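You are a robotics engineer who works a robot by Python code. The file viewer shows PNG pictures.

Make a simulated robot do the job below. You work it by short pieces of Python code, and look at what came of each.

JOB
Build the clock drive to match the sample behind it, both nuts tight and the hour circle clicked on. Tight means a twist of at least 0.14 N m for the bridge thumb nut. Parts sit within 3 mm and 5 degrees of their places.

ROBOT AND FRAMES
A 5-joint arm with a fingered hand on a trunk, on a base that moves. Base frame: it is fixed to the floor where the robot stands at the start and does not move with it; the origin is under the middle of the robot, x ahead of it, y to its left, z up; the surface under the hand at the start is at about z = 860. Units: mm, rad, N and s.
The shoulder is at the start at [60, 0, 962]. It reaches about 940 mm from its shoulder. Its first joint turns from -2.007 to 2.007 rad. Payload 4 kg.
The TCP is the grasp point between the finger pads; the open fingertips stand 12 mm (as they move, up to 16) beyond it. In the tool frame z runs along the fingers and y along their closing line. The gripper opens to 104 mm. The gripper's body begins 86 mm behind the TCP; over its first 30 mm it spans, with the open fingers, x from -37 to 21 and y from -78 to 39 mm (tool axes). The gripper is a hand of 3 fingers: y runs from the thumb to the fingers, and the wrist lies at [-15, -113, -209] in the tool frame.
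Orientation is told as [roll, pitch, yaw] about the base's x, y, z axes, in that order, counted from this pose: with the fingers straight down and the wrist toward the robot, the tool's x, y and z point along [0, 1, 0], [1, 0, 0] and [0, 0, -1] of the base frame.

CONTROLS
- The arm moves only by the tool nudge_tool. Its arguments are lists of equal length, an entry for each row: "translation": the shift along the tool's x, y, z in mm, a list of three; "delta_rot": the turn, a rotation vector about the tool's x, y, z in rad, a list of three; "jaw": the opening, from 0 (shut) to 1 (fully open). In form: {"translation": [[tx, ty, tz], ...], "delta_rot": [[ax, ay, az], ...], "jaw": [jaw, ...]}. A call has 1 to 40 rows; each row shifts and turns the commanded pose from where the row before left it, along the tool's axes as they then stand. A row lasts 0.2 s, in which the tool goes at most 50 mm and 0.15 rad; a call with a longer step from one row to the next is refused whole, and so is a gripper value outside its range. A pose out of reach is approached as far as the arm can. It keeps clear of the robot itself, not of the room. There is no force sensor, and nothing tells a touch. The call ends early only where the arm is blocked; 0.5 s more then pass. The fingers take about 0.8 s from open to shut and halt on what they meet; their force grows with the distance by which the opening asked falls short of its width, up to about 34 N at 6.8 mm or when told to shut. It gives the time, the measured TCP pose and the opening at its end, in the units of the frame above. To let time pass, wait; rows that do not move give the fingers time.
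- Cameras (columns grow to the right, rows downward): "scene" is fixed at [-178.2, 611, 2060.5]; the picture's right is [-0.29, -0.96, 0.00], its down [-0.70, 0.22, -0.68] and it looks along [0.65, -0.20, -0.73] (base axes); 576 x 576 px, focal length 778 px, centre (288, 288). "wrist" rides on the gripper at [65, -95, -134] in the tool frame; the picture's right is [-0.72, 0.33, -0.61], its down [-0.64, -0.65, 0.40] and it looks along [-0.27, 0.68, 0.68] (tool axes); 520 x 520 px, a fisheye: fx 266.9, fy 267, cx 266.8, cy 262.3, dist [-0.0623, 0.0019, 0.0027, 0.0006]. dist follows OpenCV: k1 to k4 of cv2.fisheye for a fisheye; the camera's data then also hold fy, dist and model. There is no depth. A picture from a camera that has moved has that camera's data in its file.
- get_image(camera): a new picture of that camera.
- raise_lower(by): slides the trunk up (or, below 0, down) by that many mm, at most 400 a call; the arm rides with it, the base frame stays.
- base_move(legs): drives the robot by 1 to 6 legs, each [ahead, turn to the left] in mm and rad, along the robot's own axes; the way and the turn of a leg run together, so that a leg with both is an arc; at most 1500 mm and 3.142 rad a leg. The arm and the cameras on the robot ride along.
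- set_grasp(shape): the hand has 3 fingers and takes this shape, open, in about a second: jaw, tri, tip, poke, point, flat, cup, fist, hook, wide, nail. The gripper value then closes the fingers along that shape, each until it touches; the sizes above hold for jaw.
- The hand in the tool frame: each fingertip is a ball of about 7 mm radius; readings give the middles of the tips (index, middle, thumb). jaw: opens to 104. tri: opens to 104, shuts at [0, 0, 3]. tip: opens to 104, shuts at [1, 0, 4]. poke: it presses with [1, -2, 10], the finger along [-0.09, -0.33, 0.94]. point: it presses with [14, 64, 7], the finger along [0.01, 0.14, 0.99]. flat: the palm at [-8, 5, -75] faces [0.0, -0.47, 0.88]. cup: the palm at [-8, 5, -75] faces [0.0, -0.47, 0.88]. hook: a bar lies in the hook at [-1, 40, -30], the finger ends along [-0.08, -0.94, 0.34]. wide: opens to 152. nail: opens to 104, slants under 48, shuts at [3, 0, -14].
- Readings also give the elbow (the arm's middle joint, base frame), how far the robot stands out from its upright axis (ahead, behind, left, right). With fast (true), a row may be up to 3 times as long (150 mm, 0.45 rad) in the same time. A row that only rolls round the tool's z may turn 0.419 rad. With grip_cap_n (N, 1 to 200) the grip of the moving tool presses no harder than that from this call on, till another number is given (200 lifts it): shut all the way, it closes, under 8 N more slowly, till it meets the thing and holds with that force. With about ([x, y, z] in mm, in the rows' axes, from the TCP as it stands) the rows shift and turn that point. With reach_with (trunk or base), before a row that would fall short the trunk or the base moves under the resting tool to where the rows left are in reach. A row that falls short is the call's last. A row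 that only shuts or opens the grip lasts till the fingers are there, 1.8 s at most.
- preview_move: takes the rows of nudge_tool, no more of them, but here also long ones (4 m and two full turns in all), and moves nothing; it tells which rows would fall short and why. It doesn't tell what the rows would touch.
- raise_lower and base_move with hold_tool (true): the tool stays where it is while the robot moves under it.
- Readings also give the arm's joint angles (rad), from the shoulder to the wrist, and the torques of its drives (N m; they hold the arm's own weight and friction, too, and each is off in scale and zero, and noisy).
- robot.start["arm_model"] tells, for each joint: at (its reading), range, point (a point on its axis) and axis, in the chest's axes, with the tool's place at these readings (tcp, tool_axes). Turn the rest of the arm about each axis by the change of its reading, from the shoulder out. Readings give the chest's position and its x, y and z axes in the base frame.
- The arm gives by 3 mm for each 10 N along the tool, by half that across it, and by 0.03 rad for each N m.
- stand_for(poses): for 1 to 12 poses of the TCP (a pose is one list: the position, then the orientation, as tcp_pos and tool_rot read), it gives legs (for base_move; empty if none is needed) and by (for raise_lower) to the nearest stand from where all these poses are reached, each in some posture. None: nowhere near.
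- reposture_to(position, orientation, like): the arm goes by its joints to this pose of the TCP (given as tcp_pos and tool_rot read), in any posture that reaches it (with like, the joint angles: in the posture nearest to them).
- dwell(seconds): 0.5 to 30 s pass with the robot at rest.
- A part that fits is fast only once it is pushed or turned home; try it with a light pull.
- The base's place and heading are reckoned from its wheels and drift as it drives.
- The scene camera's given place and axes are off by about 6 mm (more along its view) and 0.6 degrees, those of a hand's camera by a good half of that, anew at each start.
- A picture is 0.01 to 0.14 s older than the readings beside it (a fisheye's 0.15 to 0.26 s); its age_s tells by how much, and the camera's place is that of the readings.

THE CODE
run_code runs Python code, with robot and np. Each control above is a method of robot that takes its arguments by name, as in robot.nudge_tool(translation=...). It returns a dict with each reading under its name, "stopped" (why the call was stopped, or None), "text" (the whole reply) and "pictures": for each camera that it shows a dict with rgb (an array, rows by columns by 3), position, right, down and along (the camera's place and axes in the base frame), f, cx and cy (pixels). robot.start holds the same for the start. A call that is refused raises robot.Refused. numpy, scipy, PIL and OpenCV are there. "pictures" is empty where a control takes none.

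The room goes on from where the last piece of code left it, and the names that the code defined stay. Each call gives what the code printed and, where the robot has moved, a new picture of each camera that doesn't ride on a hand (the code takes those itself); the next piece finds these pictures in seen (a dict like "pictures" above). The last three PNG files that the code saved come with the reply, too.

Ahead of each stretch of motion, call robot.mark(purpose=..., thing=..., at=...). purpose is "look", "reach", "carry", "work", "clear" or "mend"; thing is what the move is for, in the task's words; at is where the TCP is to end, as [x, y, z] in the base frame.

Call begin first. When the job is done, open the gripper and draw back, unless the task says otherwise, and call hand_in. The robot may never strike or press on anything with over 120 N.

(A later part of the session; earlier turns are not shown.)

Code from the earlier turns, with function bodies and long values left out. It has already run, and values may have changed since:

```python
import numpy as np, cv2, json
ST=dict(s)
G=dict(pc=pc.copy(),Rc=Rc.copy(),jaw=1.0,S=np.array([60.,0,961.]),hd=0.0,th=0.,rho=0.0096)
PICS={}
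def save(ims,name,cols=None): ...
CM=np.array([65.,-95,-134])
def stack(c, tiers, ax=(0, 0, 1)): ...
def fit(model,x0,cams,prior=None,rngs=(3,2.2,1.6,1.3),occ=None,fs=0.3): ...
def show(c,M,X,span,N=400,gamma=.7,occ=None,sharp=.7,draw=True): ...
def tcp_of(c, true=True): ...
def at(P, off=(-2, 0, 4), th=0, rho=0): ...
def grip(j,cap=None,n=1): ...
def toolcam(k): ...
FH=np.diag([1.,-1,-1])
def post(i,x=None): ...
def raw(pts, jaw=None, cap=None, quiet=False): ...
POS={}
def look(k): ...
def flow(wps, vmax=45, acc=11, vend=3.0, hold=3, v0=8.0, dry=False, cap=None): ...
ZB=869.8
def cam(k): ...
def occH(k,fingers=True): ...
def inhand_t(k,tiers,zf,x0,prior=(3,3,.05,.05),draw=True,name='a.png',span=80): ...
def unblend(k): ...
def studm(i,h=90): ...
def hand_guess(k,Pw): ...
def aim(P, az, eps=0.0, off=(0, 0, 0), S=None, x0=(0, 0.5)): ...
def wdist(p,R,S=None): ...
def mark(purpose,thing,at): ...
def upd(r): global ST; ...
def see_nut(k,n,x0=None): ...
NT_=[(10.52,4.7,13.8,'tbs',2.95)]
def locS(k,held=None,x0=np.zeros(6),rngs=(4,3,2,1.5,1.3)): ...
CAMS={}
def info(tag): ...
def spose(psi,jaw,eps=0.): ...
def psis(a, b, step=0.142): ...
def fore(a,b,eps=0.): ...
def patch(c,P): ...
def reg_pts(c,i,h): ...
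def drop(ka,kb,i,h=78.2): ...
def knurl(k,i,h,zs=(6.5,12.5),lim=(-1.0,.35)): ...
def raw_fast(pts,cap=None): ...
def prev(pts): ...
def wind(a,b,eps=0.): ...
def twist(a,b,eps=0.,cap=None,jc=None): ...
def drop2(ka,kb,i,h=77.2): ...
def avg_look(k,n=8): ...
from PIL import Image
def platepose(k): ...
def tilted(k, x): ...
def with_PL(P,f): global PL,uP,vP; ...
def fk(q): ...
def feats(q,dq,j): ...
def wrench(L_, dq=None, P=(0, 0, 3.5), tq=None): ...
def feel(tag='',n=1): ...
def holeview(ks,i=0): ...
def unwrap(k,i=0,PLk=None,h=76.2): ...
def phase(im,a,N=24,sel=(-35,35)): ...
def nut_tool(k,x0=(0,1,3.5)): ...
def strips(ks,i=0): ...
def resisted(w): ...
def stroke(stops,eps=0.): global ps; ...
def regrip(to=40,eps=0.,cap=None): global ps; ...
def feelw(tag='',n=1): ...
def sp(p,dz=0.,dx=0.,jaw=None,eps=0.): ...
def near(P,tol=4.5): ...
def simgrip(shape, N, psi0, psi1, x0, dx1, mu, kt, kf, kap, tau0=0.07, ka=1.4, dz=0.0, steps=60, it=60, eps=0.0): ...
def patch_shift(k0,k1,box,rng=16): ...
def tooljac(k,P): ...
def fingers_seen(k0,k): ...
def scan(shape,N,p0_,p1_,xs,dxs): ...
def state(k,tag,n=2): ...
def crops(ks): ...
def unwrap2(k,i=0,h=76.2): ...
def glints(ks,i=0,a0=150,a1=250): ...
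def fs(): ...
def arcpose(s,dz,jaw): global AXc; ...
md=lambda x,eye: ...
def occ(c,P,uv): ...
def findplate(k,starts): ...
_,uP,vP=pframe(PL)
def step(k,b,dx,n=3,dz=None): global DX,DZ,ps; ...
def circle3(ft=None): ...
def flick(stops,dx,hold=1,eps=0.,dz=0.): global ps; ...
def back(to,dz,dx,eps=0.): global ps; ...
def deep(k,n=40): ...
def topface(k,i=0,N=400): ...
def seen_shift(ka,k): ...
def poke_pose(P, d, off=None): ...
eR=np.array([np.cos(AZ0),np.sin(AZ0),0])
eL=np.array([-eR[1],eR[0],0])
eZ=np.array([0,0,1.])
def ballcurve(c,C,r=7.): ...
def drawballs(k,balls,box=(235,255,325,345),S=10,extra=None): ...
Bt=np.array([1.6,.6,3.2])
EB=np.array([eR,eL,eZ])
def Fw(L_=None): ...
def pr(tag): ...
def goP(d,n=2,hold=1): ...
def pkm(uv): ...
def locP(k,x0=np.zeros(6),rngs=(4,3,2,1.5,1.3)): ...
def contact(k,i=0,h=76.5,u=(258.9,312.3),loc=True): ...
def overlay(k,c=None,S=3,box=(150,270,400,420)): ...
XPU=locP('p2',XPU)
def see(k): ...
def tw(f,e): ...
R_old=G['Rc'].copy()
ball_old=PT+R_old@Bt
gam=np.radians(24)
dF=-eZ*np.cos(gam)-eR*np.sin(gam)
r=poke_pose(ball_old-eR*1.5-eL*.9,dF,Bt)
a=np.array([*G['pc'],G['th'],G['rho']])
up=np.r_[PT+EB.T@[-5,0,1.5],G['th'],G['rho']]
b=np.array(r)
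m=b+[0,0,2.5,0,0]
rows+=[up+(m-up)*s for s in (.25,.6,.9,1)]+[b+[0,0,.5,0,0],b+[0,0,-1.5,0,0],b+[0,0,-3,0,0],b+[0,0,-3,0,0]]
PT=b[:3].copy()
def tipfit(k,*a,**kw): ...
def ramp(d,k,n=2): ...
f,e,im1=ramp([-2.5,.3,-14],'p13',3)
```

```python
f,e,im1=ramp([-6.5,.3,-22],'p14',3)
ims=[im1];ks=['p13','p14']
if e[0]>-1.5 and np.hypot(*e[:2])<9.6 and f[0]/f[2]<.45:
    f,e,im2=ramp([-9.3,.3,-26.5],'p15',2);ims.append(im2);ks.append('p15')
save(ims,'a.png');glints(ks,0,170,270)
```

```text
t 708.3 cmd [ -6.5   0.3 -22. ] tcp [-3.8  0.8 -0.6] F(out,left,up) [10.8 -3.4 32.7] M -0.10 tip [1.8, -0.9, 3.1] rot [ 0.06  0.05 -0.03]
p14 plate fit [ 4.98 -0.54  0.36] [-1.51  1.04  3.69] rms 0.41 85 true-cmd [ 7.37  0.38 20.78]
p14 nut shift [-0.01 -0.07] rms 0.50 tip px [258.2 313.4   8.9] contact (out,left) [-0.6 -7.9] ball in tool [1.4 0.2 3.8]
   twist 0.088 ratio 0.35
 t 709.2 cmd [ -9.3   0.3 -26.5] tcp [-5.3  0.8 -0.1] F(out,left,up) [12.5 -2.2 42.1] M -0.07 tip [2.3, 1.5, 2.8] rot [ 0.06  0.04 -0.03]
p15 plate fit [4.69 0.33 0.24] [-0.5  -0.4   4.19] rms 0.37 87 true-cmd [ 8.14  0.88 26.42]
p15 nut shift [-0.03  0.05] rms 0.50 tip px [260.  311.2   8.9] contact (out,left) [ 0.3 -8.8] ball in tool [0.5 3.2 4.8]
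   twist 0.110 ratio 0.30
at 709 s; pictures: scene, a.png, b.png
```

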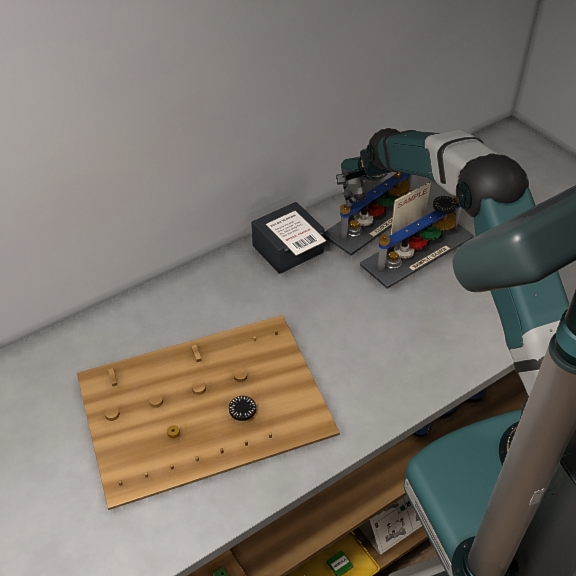

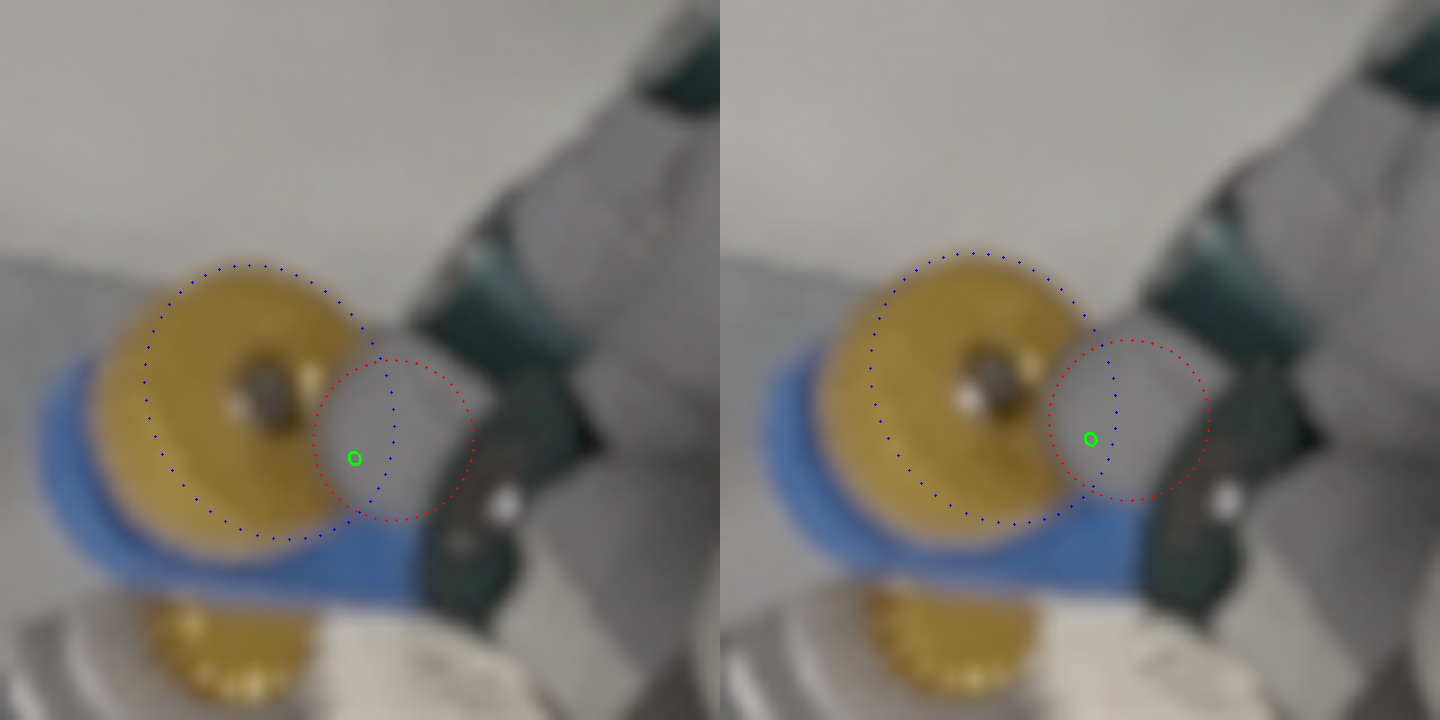

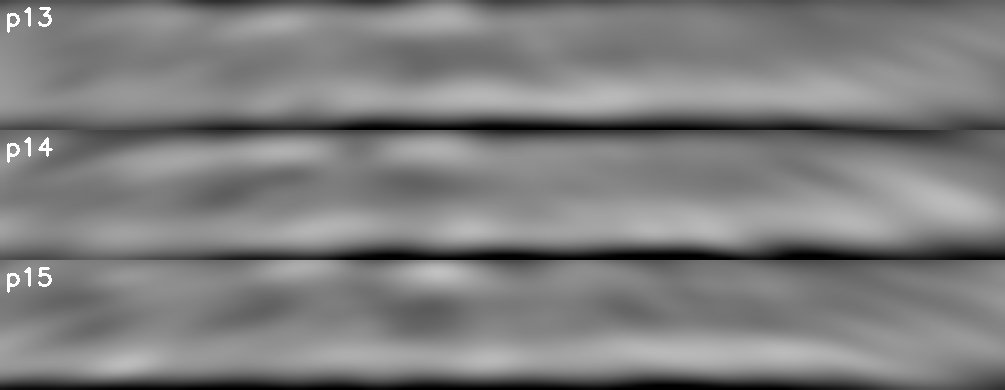

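```python
f,e,im1=ramp([-11.5,.3,-27.5],'p16',2)
ims=[im1];ks=['p15','p16']
if e[0]>-2 and np.hypot(*e[:2])<9.6 and f[0]/f[2]<.45:
    f,e,im2=ramp([-13.5,.5,-29],'p17',2);ims.append(im2);ks.append('p17')
save(ims,'a.png');glints(ks,0,170,270)
```

```text
t 710.0 cmd [-11.5   0.3 -27.5] tcp [-5.8  0.9  0.3] F(out,left,up) [15.2 -2.4 42.3] M -0.07 tip [1.5, 3.4, 4.5] rot [ 0.06  0.04 -0.03]
p16 plate fit [ 5.33 -0.52  2.85] [-1.39 -0.1   8.33] rms 0.38 89 true-cmd [ 9.98  1.23 27.91]
p16 nut shift [ 0.61 -0.09] rms 0.54 tip px [260.2 310.7   8.9] contact (out,left) [ 0.1 -8.7] ball in tool [0.2 4.  5.2]
   twist 0.133 ratio 0.36
 t 711.1 cmd [-13.5   0.5 -29. ] tcp [-7.1  1.5 -0.1] F(out,left,up) [16.5 -0.9 45.9] M -0.03 tip [1.6, 4.3, 4.6] rot [ 0.06  0.03 -0.03]
p17 plate fit [6.63 2.48 5.05] [15.62  2.01 22.78] rms 0.40 90 true-cmd [ 9.63  2.76 32.65]
p17 nut shift [0.92 0.75] rms 0.49 tip px [261.5 309.4   8.9] contact (out,left) [ 0.7 -9.7] ball in tool [-1.7  7.6  8.2]
   twist 0.160 ratio 0.36
at 711 s; pictures: scene, a.png, b.png
```

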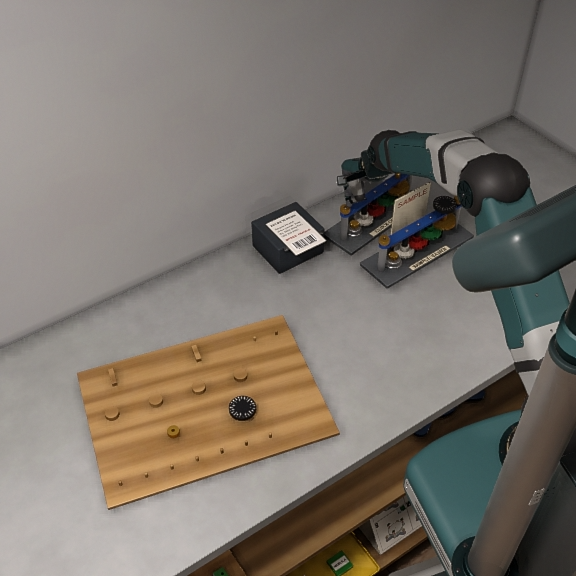

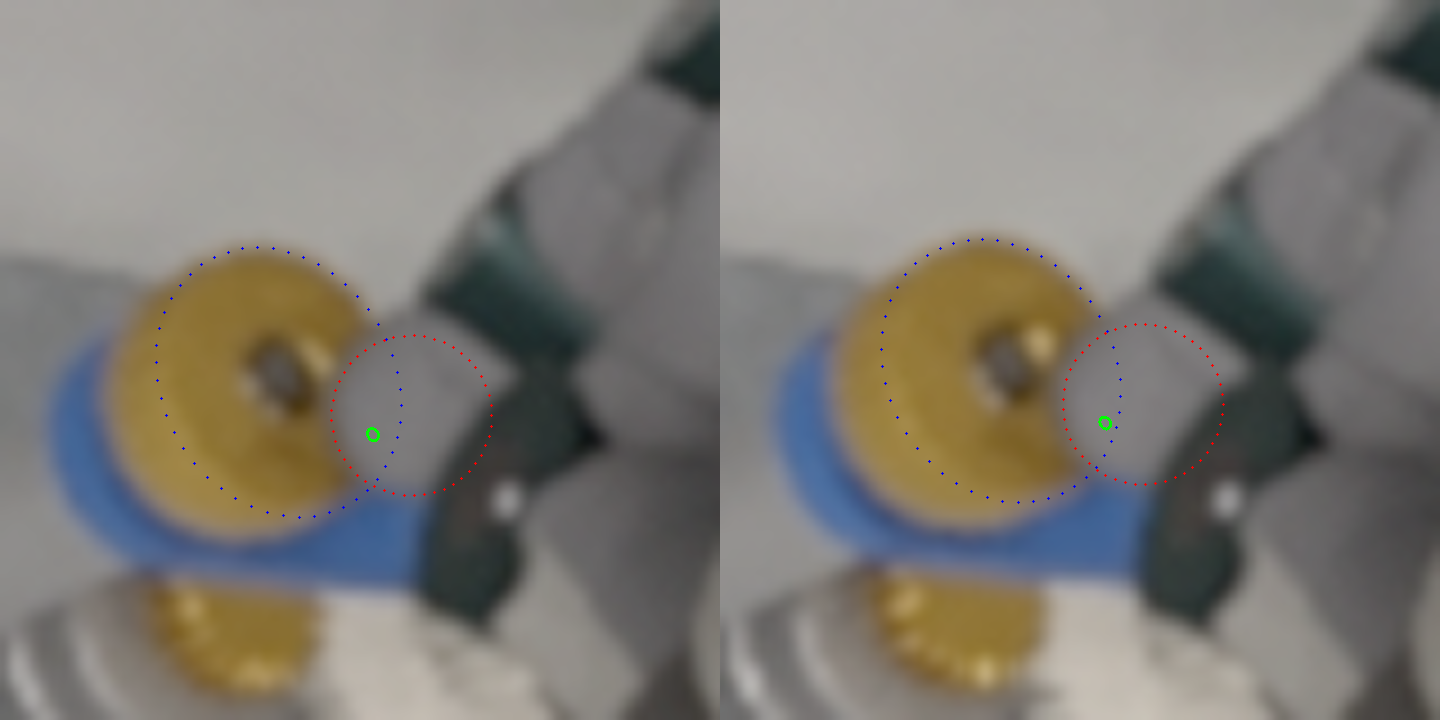

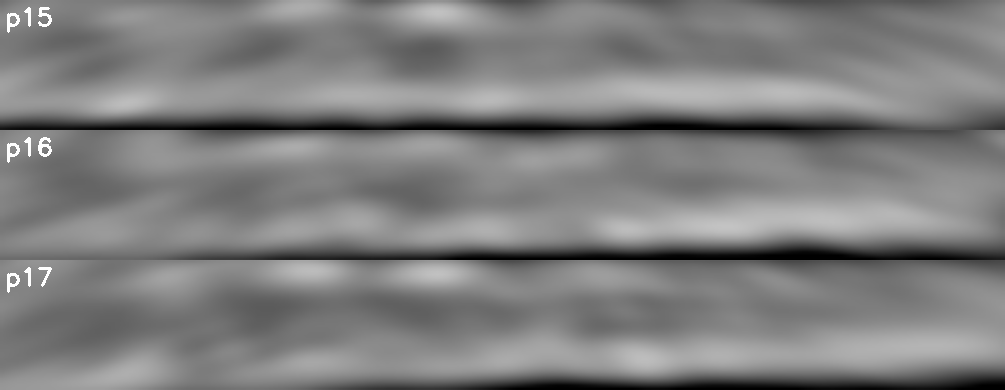

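```python
def see(k):
    look(k);unblend(k);best=None
    x=locP(k,XPU,rngs=(3,2,1.5,1.3));e,im,t=contact(k,loc=False);return e,im,t,x
f,e,im1=ramp([-16.2,.7,-30],'p18',2)
save([im1],'a.png');glints(['p15','p17','p18'],0,170,270)
```

```text
t 712.2 cmd [-16.2   0.7 -30. ] tcp [-8.4  2.5  0.1] F(out,left,up) [19.  -0.7 46. ] M -0.03 tip [0.8, 4.7, 3.9] rot [ 0.06  0.02 -0.03]
p18 plate fit [0.78 1.37 0.35] [  5.86   0.06 -13.01] rms 0.47 83 true-cmd [ 9.98  2.28 30.1 ]
p18 nut shift [-2.06  0.9 ] rms 0.46 tip px [261.8 309.    8.9] contact (out,left) [-0.1 -9. ] ball in tool [-0.2  5.8  5. ]
   twist 0.171 ratio 0.41
at 712 s; pictures: scene, a.png, b.png
```

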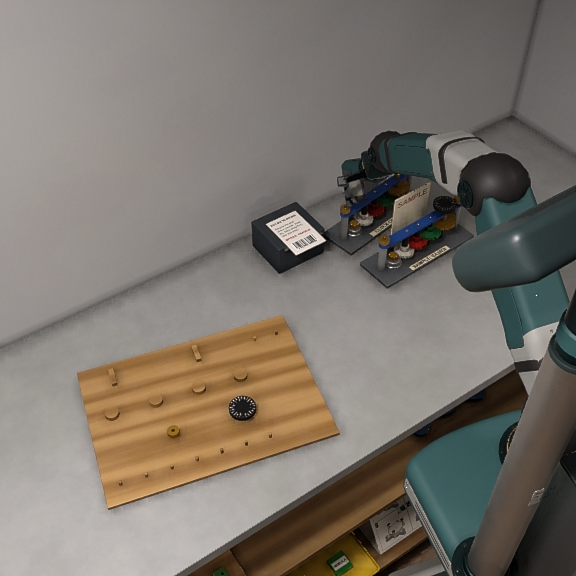

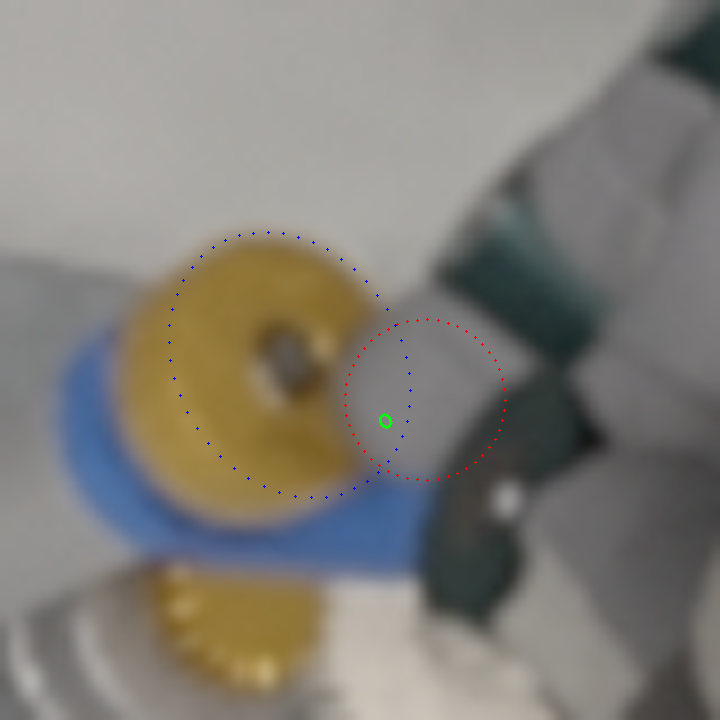

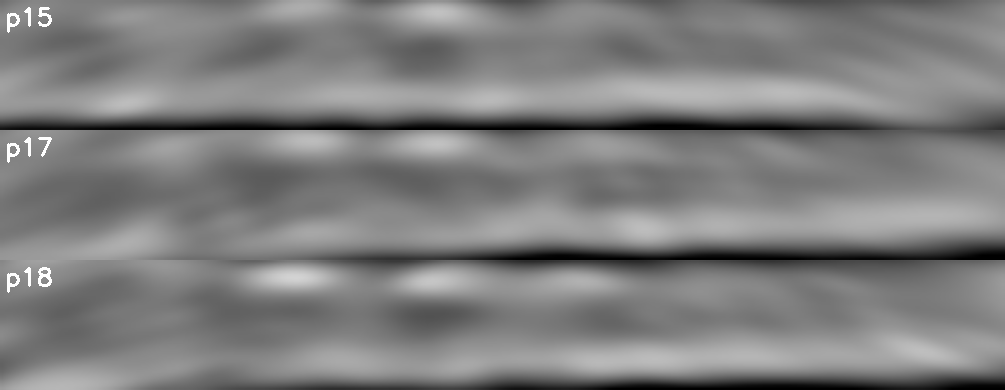

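```python
f,e,im1=ramp([-19.8,.9,-32],'p19',2)
save([im1],'a.png');glints(['p17','p18','p19'],0,170,270)
```

```text
t 713.3 cmd [-19.8   0.9 -32. ] tcp [-9.2  1.4  0.9] F(out,left,up) [26.8 -2.8 47.1] M 0.01 tip [1.6, 4.9, 3.8] rot [ 0.06  0.01 -0.03]
p19 plate fit [5.45 0.57 7.48] [19.64  2.82 24.22] rms 0.42 94 true-cmd [12.09  3.3  36.48]
p19 nut shift [0.66 0.73] rms 0.49 tip px [261.  309.4   8.9] contact (out,left) [-2.4 -9. ] ball in tool [-1.8  8.   9.1]
   twist 0.247 ratio 0.57
at 713 s; pictures: scene, a.png, b.png
```

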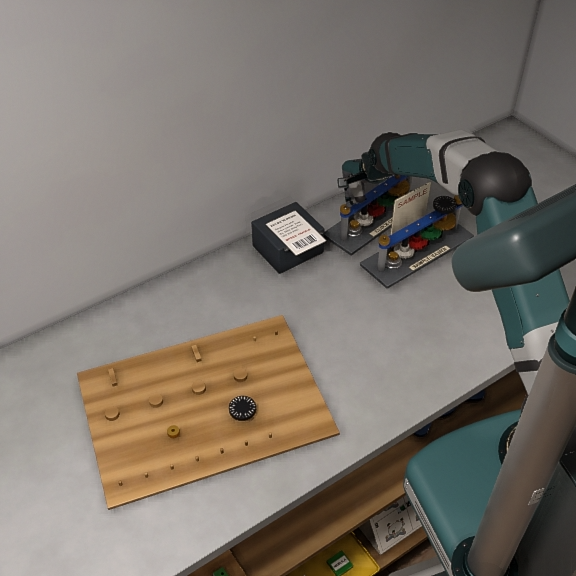

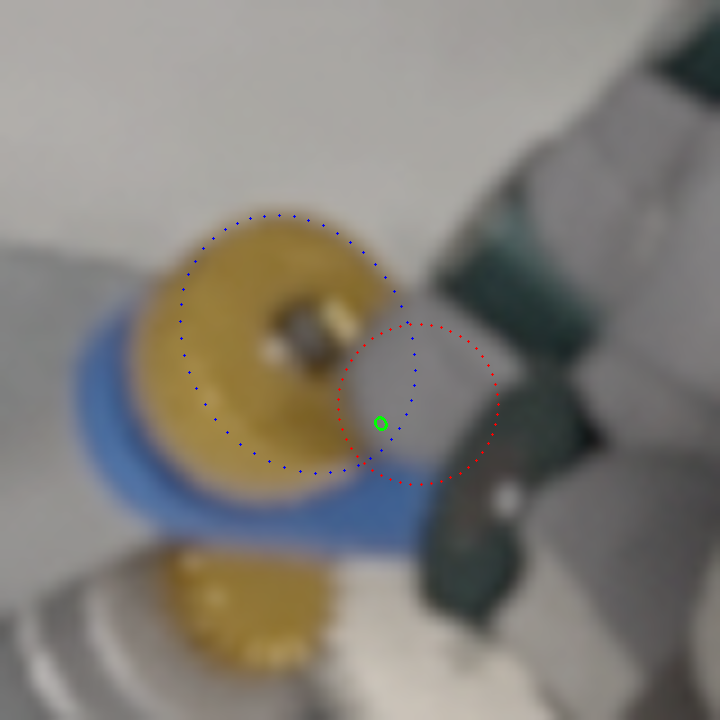

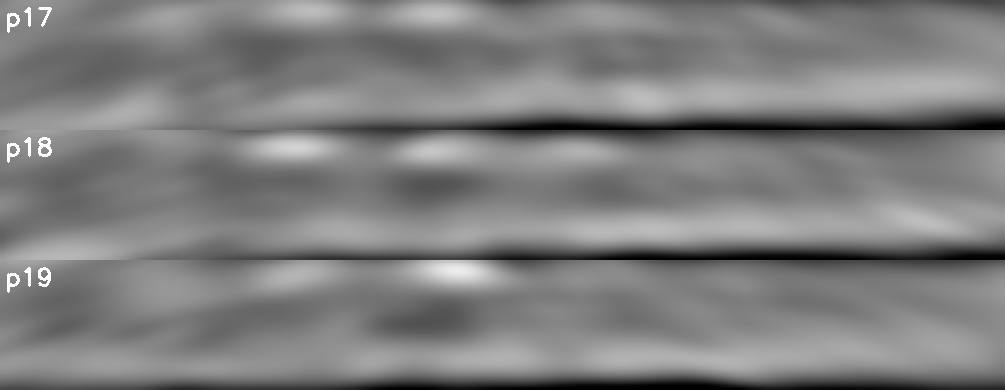

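```python
mark('clear','bridge thumb nut',PT+[0,0,14])
a=G['pc'].copy();b=PT+EB.T@[-5.5,0,1.5]
raw([a+(b-a)*s for s in (.15,.4,.65,.87,1)]+[b+[0,0,5],b+[0,0,11],b+[0,0,13]]+[b+[0,0,13]]*3,quiet=True);pr('off')
look('p20');unblend('p20');x=locP('p20',XPU,rngs=(3,2,1.5,1.3))
glints(['v2','p1','p12','p20'],0,170,270)
Image.fromarray(overlay('p20',CAMS['p20'],S=4,box=(150,290,400,470))).save('a.png')
```

```text
off t 715.6 cmd [-5.5 -0.  14.5] tcp [-7.9 -0.1 16.1] F(out,left,up) [0.1 0.  0.4] M -0.01 tip [1.5, 0.5, 2.5] rot [ 0.05  0.08 -0.02]
p20 plate fit [8.09 2.19 4.56] [-0.79 -0.14 14.27] rms 0.40 96 true-cmd [4.33 1.01 3.11]
at 716 s; pictures: scene, b.png, a.png
```

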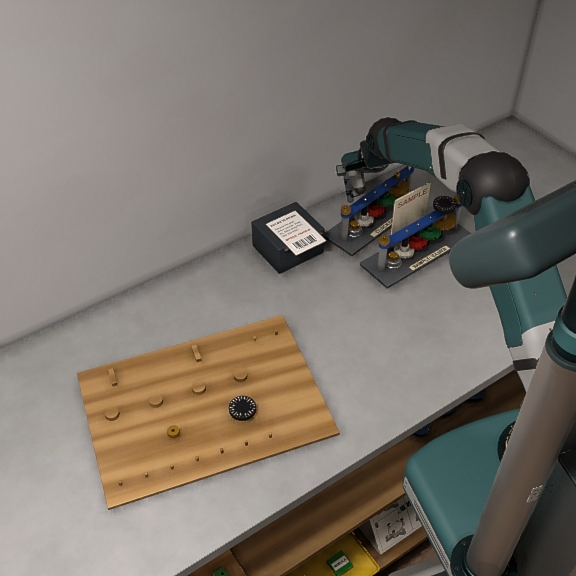

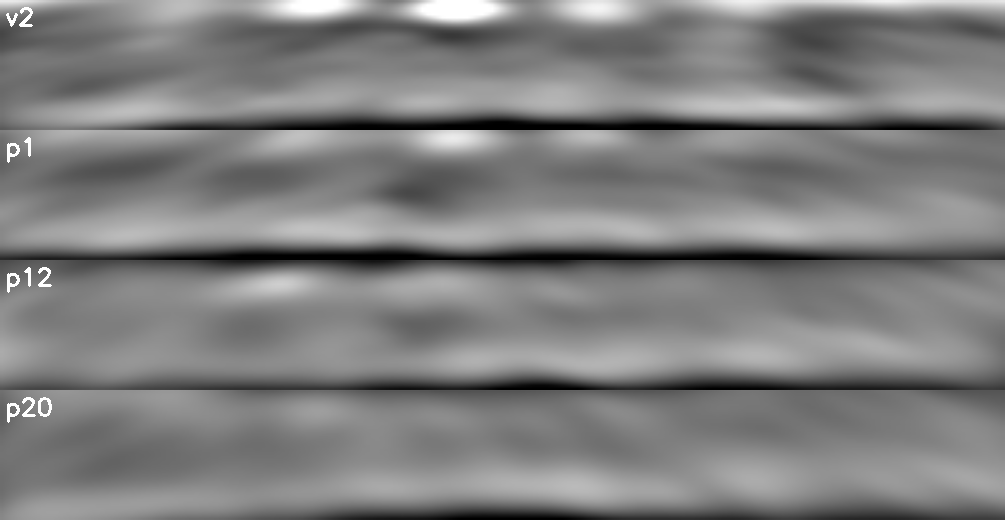

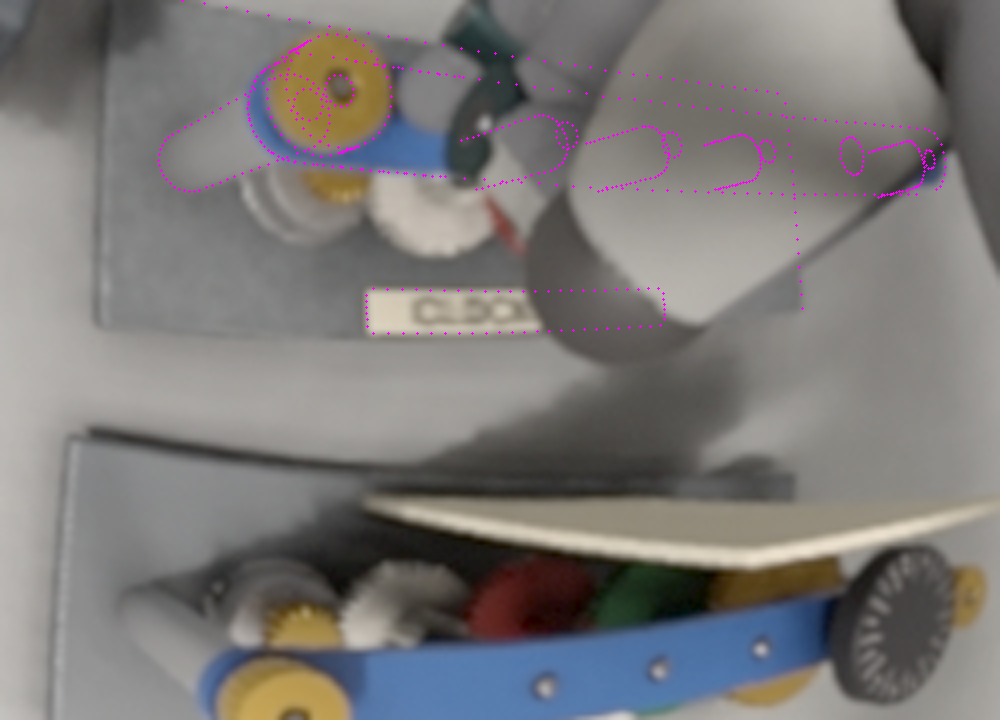

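```python
P5=post(5)+[-2,0,0];az5=np.arctan2(P5[1]-G['S'][1],P5[0]-G['S'][0])-.019
for eps in (0,.06,.1):
    print(eps,[(ps_,round(wdist(*(lambda a:(a[0],a[3]))(aim(P5+[0,0,89],az5+np.radians(ps_),eps,(-2.2,.8,3.5),x0=(.05,-np.radians(ps_)*1.25)))))) for ps_ in (-25,-15,0,15,25,40)])
TH=.09;GO=(-2.2,.8,3.5)
tg=at([*POS['nut1'],ZB+9.3],GO,TH,0)-[1,2,-.6];print(tg)
mark('reach','second bridge thumb nut',tg)
upd(robot.set_grasp(shape='jaw'));G['jaw']=1.
p0=G['pc']
flow([[p0[0]-25,p0[1]+14,p0[2]+10,-.04,.07,.95],[850,260,1000,.03,.02,.7],[tg[0]+30,tg[1]-30,tg[2]+55,TH,0,.42],[tg[0]+2,tg[1]-2,tg[2]+28,TH,0,.36],[tg[0],tg[1],tg[2]+19,TH,0,.36]])
q,e,tp,tR=see_nut('w0','nut1')
```

```text
0 [(-25, 669), (-15, 684), (0, 694), (15, 691), (25, 681), (40, 648)]
0.06 [(-25, 656), (-15, 671), (0, 681), (15, 678), (25, 667), (40, 635)]
0.1 [(-25, 648), (-15, 663), (0, 673), (15, 670), (25, 659), (40, 627)]
[599.52 580.42 883.11]
t 721.2 tcp [598.56, 580.03, 899.7] err [-1.  -0.4 -2.4] rot err [ 4.  0. -1.] w 37.5 chest z 1135.4 tq [0.73, -20.98, -0.25, -4.8, -0.12, -0.92, -0.06]
nut1 now [599.   580.59   0.2 ] was [602.97 582.2 ] [0.31 0.17 0.4 ] rms 0.25 81 grip point in tool [ 0.16  0.23 19.92] true-cmd [-1.5  -1.71 -3.51]
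at 721 s; pictures: scene, a.png
```

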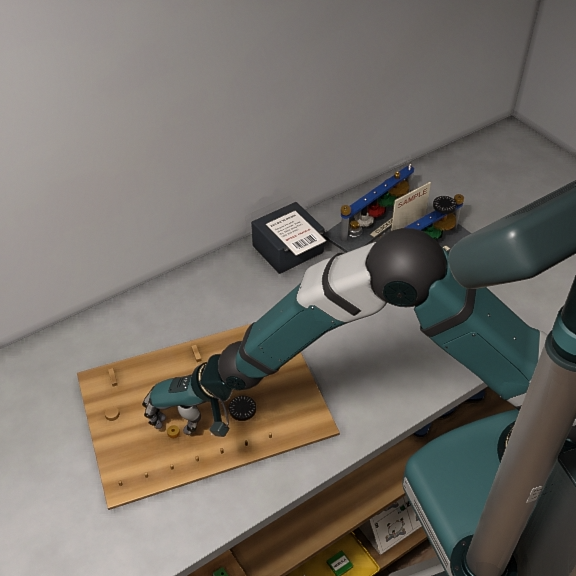

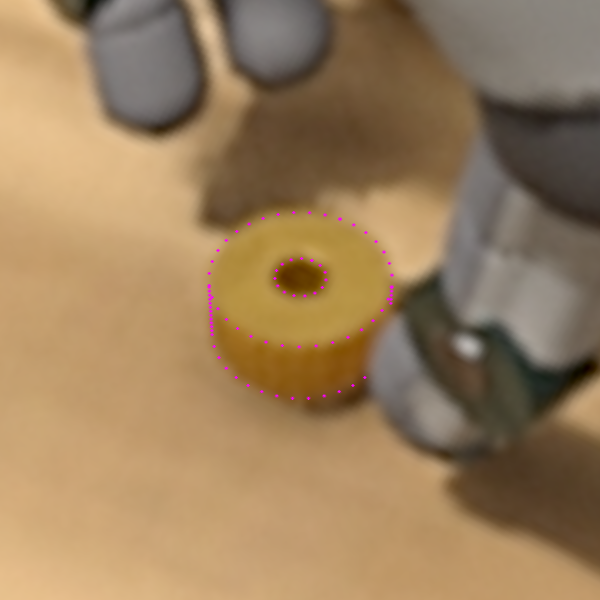

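```python
e2=e+tR.T@[0,0,.5];d=tR@(e2-np.array(GO));print(d);p0=G['pc'].copy()
d[2]+=.7
raw([list(p0+d*[f1,f1,f2])+[TH,0,j] for f1,f2,j in ((.5,.25,.34),(.85,.55,.32),(1,.8,.30),(1,.94,.29),(1,1,.29),(1,1,.29),(1,1,.29),(1,1,.29))])
q,e,tp,tR=see_nut('w1','nut1',q[:2]);print(ST['fingertips'],wrench(ST)[0])
```

```text
[ -1.48   2.09 -15.9 ]
t 722.9 tcp [596.13, 583.01, 886.5] err [-1.9  0.5 -0.4] rot err [ 7. -1. -2.] w 29.8 chest z 1135.4 tq [0.78, -21.26, -0.24, -4.66, -0.12, -0.91, -0.05]
nut1 now [599.8  581.76   2.35] was [602.97 582.2 ] [0.95 0.52 1.11] rms 0.34 64 grip point in tool [-2.97  0.24  4.78] true-cmd [-1.11  0.24 -1.22]
[[6.5, 22.2, 3.1], [-10.9, 21.8, 3.7], [-0.6, -23.9, 3.6]] [ 0.1  -0.03  0.06]
at 723 s; pictures: scene, a.png
```

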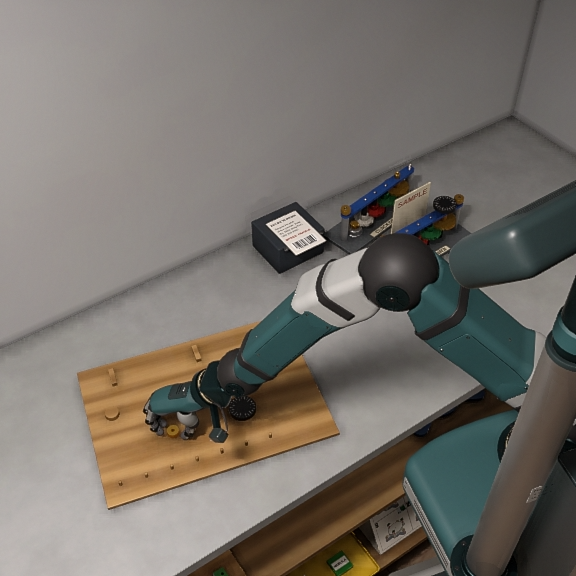

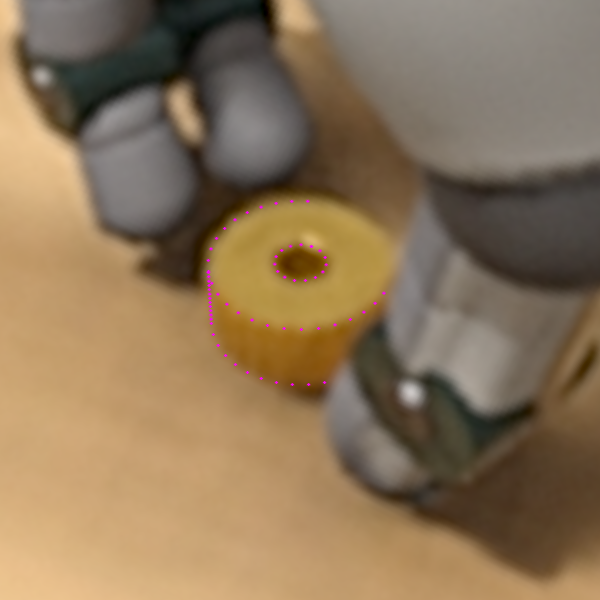

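```python
d=tR@np.array([-1.0,.8,0]);d[2]=-3.2;p0=G['pc'].copy()
raw([list(p0+d*f_)+[TH,0,j] for f_,j in ((.6,.27),(1,.25),(1,.25))],quiet=True)
grip(.1,cap=8);raw([G['pc']]*2,quiet=True);print(ST['fingertips'],wrench(ST)[0],ST['tcp_pos'])
look('w2');zf,xh=hand_guess('w2',[599.3,581,ZB]);print(zf,xh)
mark('carry','second bridge thumb nut',post(5)+[0,0,93])
p0=G['pc'].copy();raw([p0+[0,0,z] for z in (3,9,16,20,20,20,20)])
look('w3');print(ST['fingertips'])
for z_ in (zf,12.75):
    xh_=inhand_t('w3',NT_,z_,xh,prior=(3,3,.08,.08))
```

```text
grip t 725.0 w 15.3 [[6.2, 13.7, 4.1], [-10.4, 14.7, 4.1], [0.2, -15.0, 3.3]]
[[6.2, 13.7, 4.1], [-10.4, 14.7, 4.1], [0.2, -15.0, 3.3]] [ 0.33 -1.08 -3.48] [597.14, 582.31, 883.7]
13.31303825434554 [-1.46  2.18  0.   -0.09]
t 727.0 tcp [596.33, 583.61, 902.5] err [-3.   1.  -1.2] rot err [ 4. -0. -1.] w 14.0 chest z 1135.4 tq [0.65, -21.11, -0.39, -5.19, -0.1, -0.99, -0.01]
[[6.2, 13.7, 4.1], [-10.4, 14.7, 4.1], [0.1, -16.1, 3.0]]
w3 foot xy(hand) [-2.68  3.99] tilt deg [ 5.3  -3.71] sd [0.52 0.67] rms 0.45 36
w3 foot xy(hand) [-2.66  4.32] tilt deg [ 5.96 -3.63] sd [0.83 0.77] rms 0.51 35
at 727 s; pictures: scene, a.png
```

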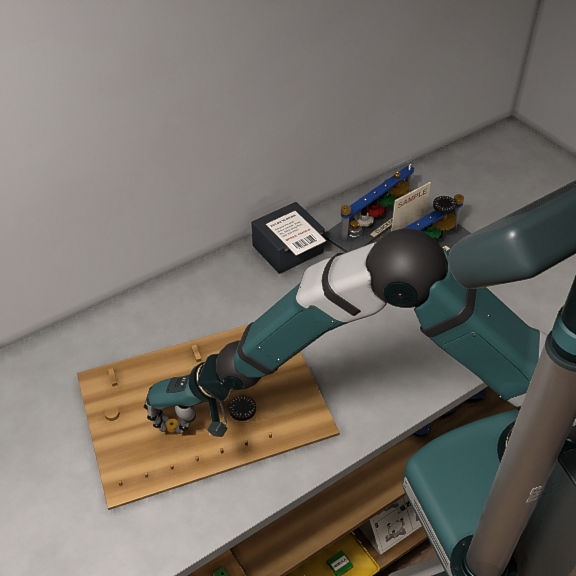

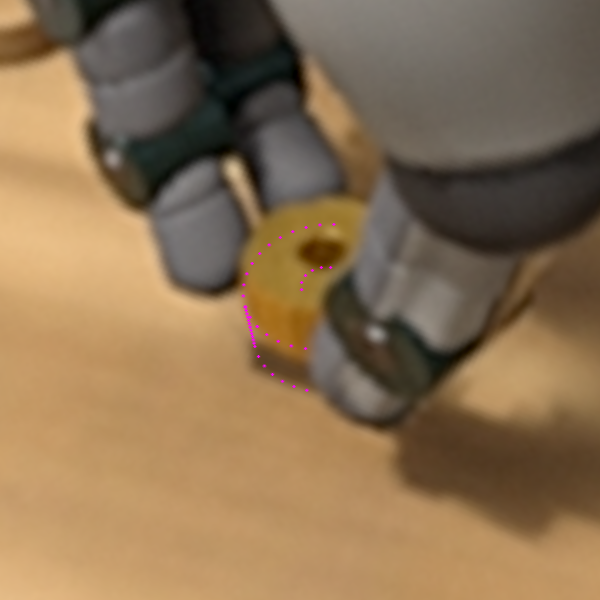

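```python
def multi(k,zs=(10,11.5,13),ys=(-3,-1,1,3),tilts=(-.09,),prior=(3,3,2,.08,.08)):
    h=toolcam(k);occ=occH(k);md=lambda x:stack([x[0],x[1],-x[2]],NT_,ax=(x[3],x[4],1));res=[]
    for z_ in zs:
        for y_ in ys:
            for t_ in tilts:
                x,sd,rms,n=fit(md,[-2.2,y_,z_,0,t_],[h],prior=prior,occ=occ,rngs=(3,2,1.5,1.3));res.append((rms/n,x,rms,n,sd))
    res.sort(key=lambda r:r[0])
    for r in res[:4]: print(k,r[1].round(2),'rms %.2f'%r[2],r[3],r[4].round(2))
    return res[0][1],show(h,md(res[0][1]),[0,0,-5],50,600,gamma=.8,occ=occ)
x2,i2=multi('w2');x3,i3=multi('w3');save([i2,i3],'a.png')
```

```text
w2 [-3.68 -0.9  12.82 -0.06 -0.03] rms 0.32 45 [0.6  1.02 1.17 0.02 0.02]
w2 [-3.36 -0.23 12.06 -0.05 -0.03] rms 0.34 44 [0.85 1.51 1.74 0.02 0.03]
w2 [-3.4  -0.41 12.23 -0.06 -0.03] rms 0.35 44 [0.75 1.31 1.52 0.02 0.03]
w2 [-3.26 -0.08 11.89 -0.05 -0.04] rms 0.35 44 [0.93 1.66 1.93 0.02 0.03]
w3 [-2.77  2.49  9.98  0.01 -0.12] rms 0.35 49 [0.65 1.06 1.25 0.02 0.02]
w3 [-2.91  2.2  10.34  0.01 -0.11] rms 0.35 48 [0.71 1.19 1.4  0.02 0.03]
w3 [-2.59  2.84  9.62  0.01 -0.12] rms 0.36 49 [0.68 1.1  1.3  0.02 0.02]
w3 [-2.88  2.28 10.28  0.01 -0.12] rms 0.36 49 [0.82 1.35 1.61 0.02 0.03]
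at 727 s; pictures: a.png
```

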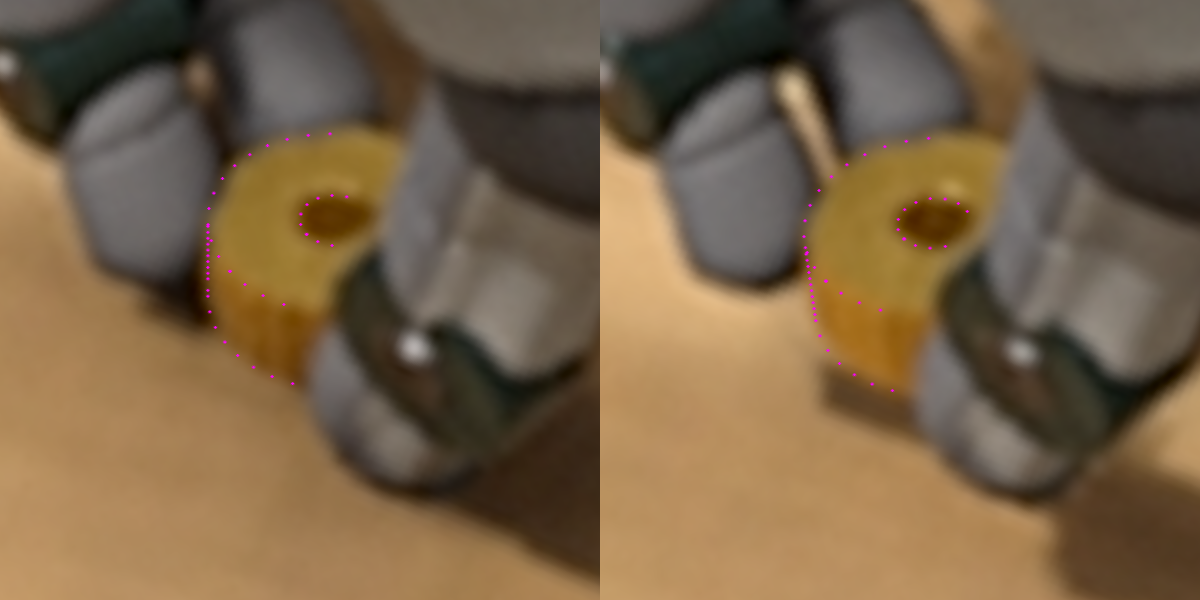

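```python
zf=12.4;xh=inhand_t('w3',NT_,zf,[-3.2,.2,-.01,-.08],prior=(1,1,.03,.03),draw=False)
foot=FH@np.r_[xh[:2],-zf];print(foot)
P5=post(5)+[-3,0,0];tgt=at(P5+[0,0,98],foot,TH,0);print(tgt);p0=G['pc'];j=G['jaw']
flow([[p0[0]+30,p0[1]-38,950,TH,0,j],[850,260,1005,TH,0,j],[985,125,1010,TH,0,j],[1055,15,1005,TH,0,j],[tgt[0]-3,tgt[1]+8,tgt[2]+12,TH,0,j],[*(tgt+[0,0,3]),TH,0,j],[*tgt,TH,0,j]])
look('w4');print(ST['fingertips'])
Image.fromarray(cv2.resize((255*(PICS['w4']['rgb']/255.)**.6).astype(np.uint8),(1040,1040),interpolation=cv2.INTER_CUBIC)).save('b.png')
Image.fromarray(overlay('w4',S=4,box=(90,230,340,400))).save('a.png')
```

```text
w3 foot xy(hand) [-3.77  0.45] tilt deg [-0.17 -5.  ] sd [0.26 0.23] rms 0.39 50
[-3.77 -0.45 12.4 ]
[1089.27  -67.44  984.2 ]
t 732.5 tcp [1083.8, -69.33, 981.4] err [-5.5 -1.9 -2.8] rot err [ 0. -4. -4.] w 13.2 chest z 1135.4 tq [0.62, -27.84, -0.27, -6.98, -0.1, -1.01, -0.02]
[[5.6, 12.3, 3.3], [-10.4, 14.7, 4.1], [0.1, -16.1, 3.0]]
at 733 s; pictures: scene, b.png, a.png
```

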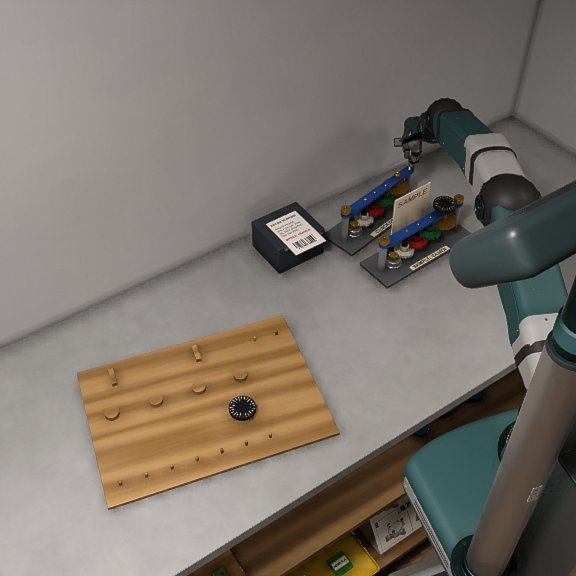

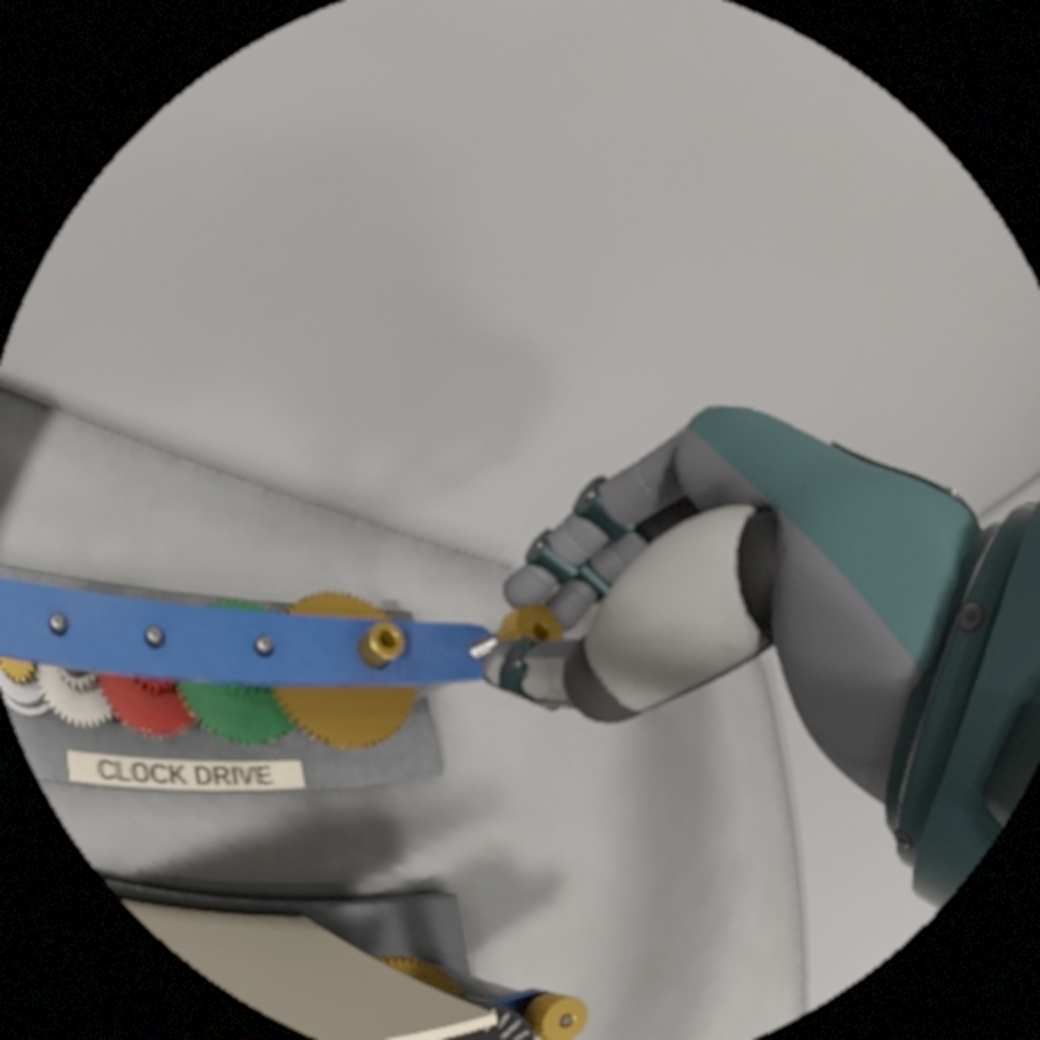

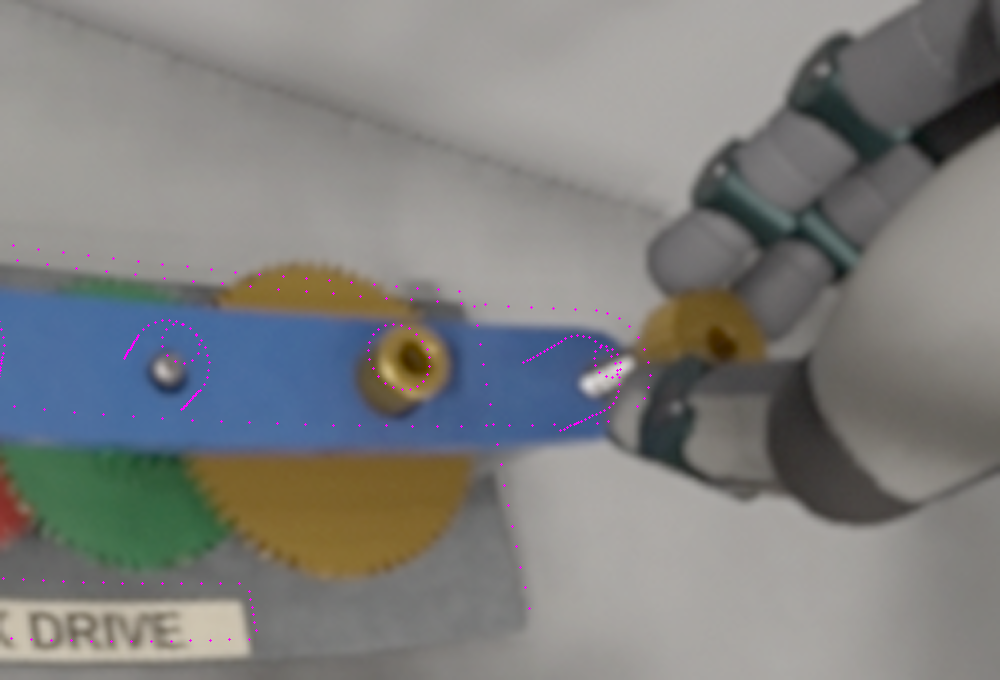

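```python
k='w4';print(PICS[k]['raw'][0]-(PICS[k]['pc']+PICS[k]['Rc']@CM),tcp_of(cam(k))[0]-PICS[k]['pc'])
xh=inhand_t(k,NT_,zf,xh,prior=(.8,.8,.02,.02),draw=False);ax=(xh[2],xh[3],1);held=stack([xh[0],xh[1],-zf],NT_,ax=ax)
for x0 in ([4,0,0,0,0,0],[4,2,0,0,0,0],[2,4,0,0,0,0],[6,2,0,0,0,0]):
    c,M,occ=locS(k,held,x0=np.array(x0,float),rngs=(6,5,4,3,2,1.5,1.3))
    tp,tR=tcp_of(c);f=tp+tR@FH@np.r_[xh[:2],-zf];print('   foot-post',f-post(5))
save([show(c,M,f+[0,0,-15]-uP*40,230,700,occ=occ),show(c,stack(f,NT_,ax=tR@FH@ax)+studm(5),f+[0,0,-3],55,700,gamma=.7)],'a.png')
```

```text
[-4.89 -0.65 -3.22] [-4.43 -0.98 -2.65]
w4 foot xy(hand) [-4.55  0.1 ] tilt deg [ 0.41 -5.29] sd [0.23 0.2 ] rms 0.34 48
w4 plate fit [5.12 1.63 0.49] [-14.73 -11.7    4.78] rms 0.55 233 true-cmd [ 0.08 -0.73 -1.58]
   foot-post [-2.79 -1.71 96.51]
w4 plate fit [5.18 1.65 0.48] [-14.53 -11.72   4.99] rms 0.55 233 true-cmd [ 0.12 -0.72 -1.61]
   foot-post [-2.75 -1.7  96.47]
w4 plate fit [5.09 1.64 0.47] [-14.62 -11.72   4.66] rms 0.56 233 true-cmd [ 0.07 -0.72 -1.59]
   foot-post [-2.79 -1.71 96.5 ]
w4 plate fit [5.14 1.62 0.47] [-14.65 -11.63   4.87] rms 0.55 233 true-cmd [ 0.09 -0.73 -1.61]
   foot-post [-2.78 -1.71 96.47]
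at 733 s; pictures: a.png
```

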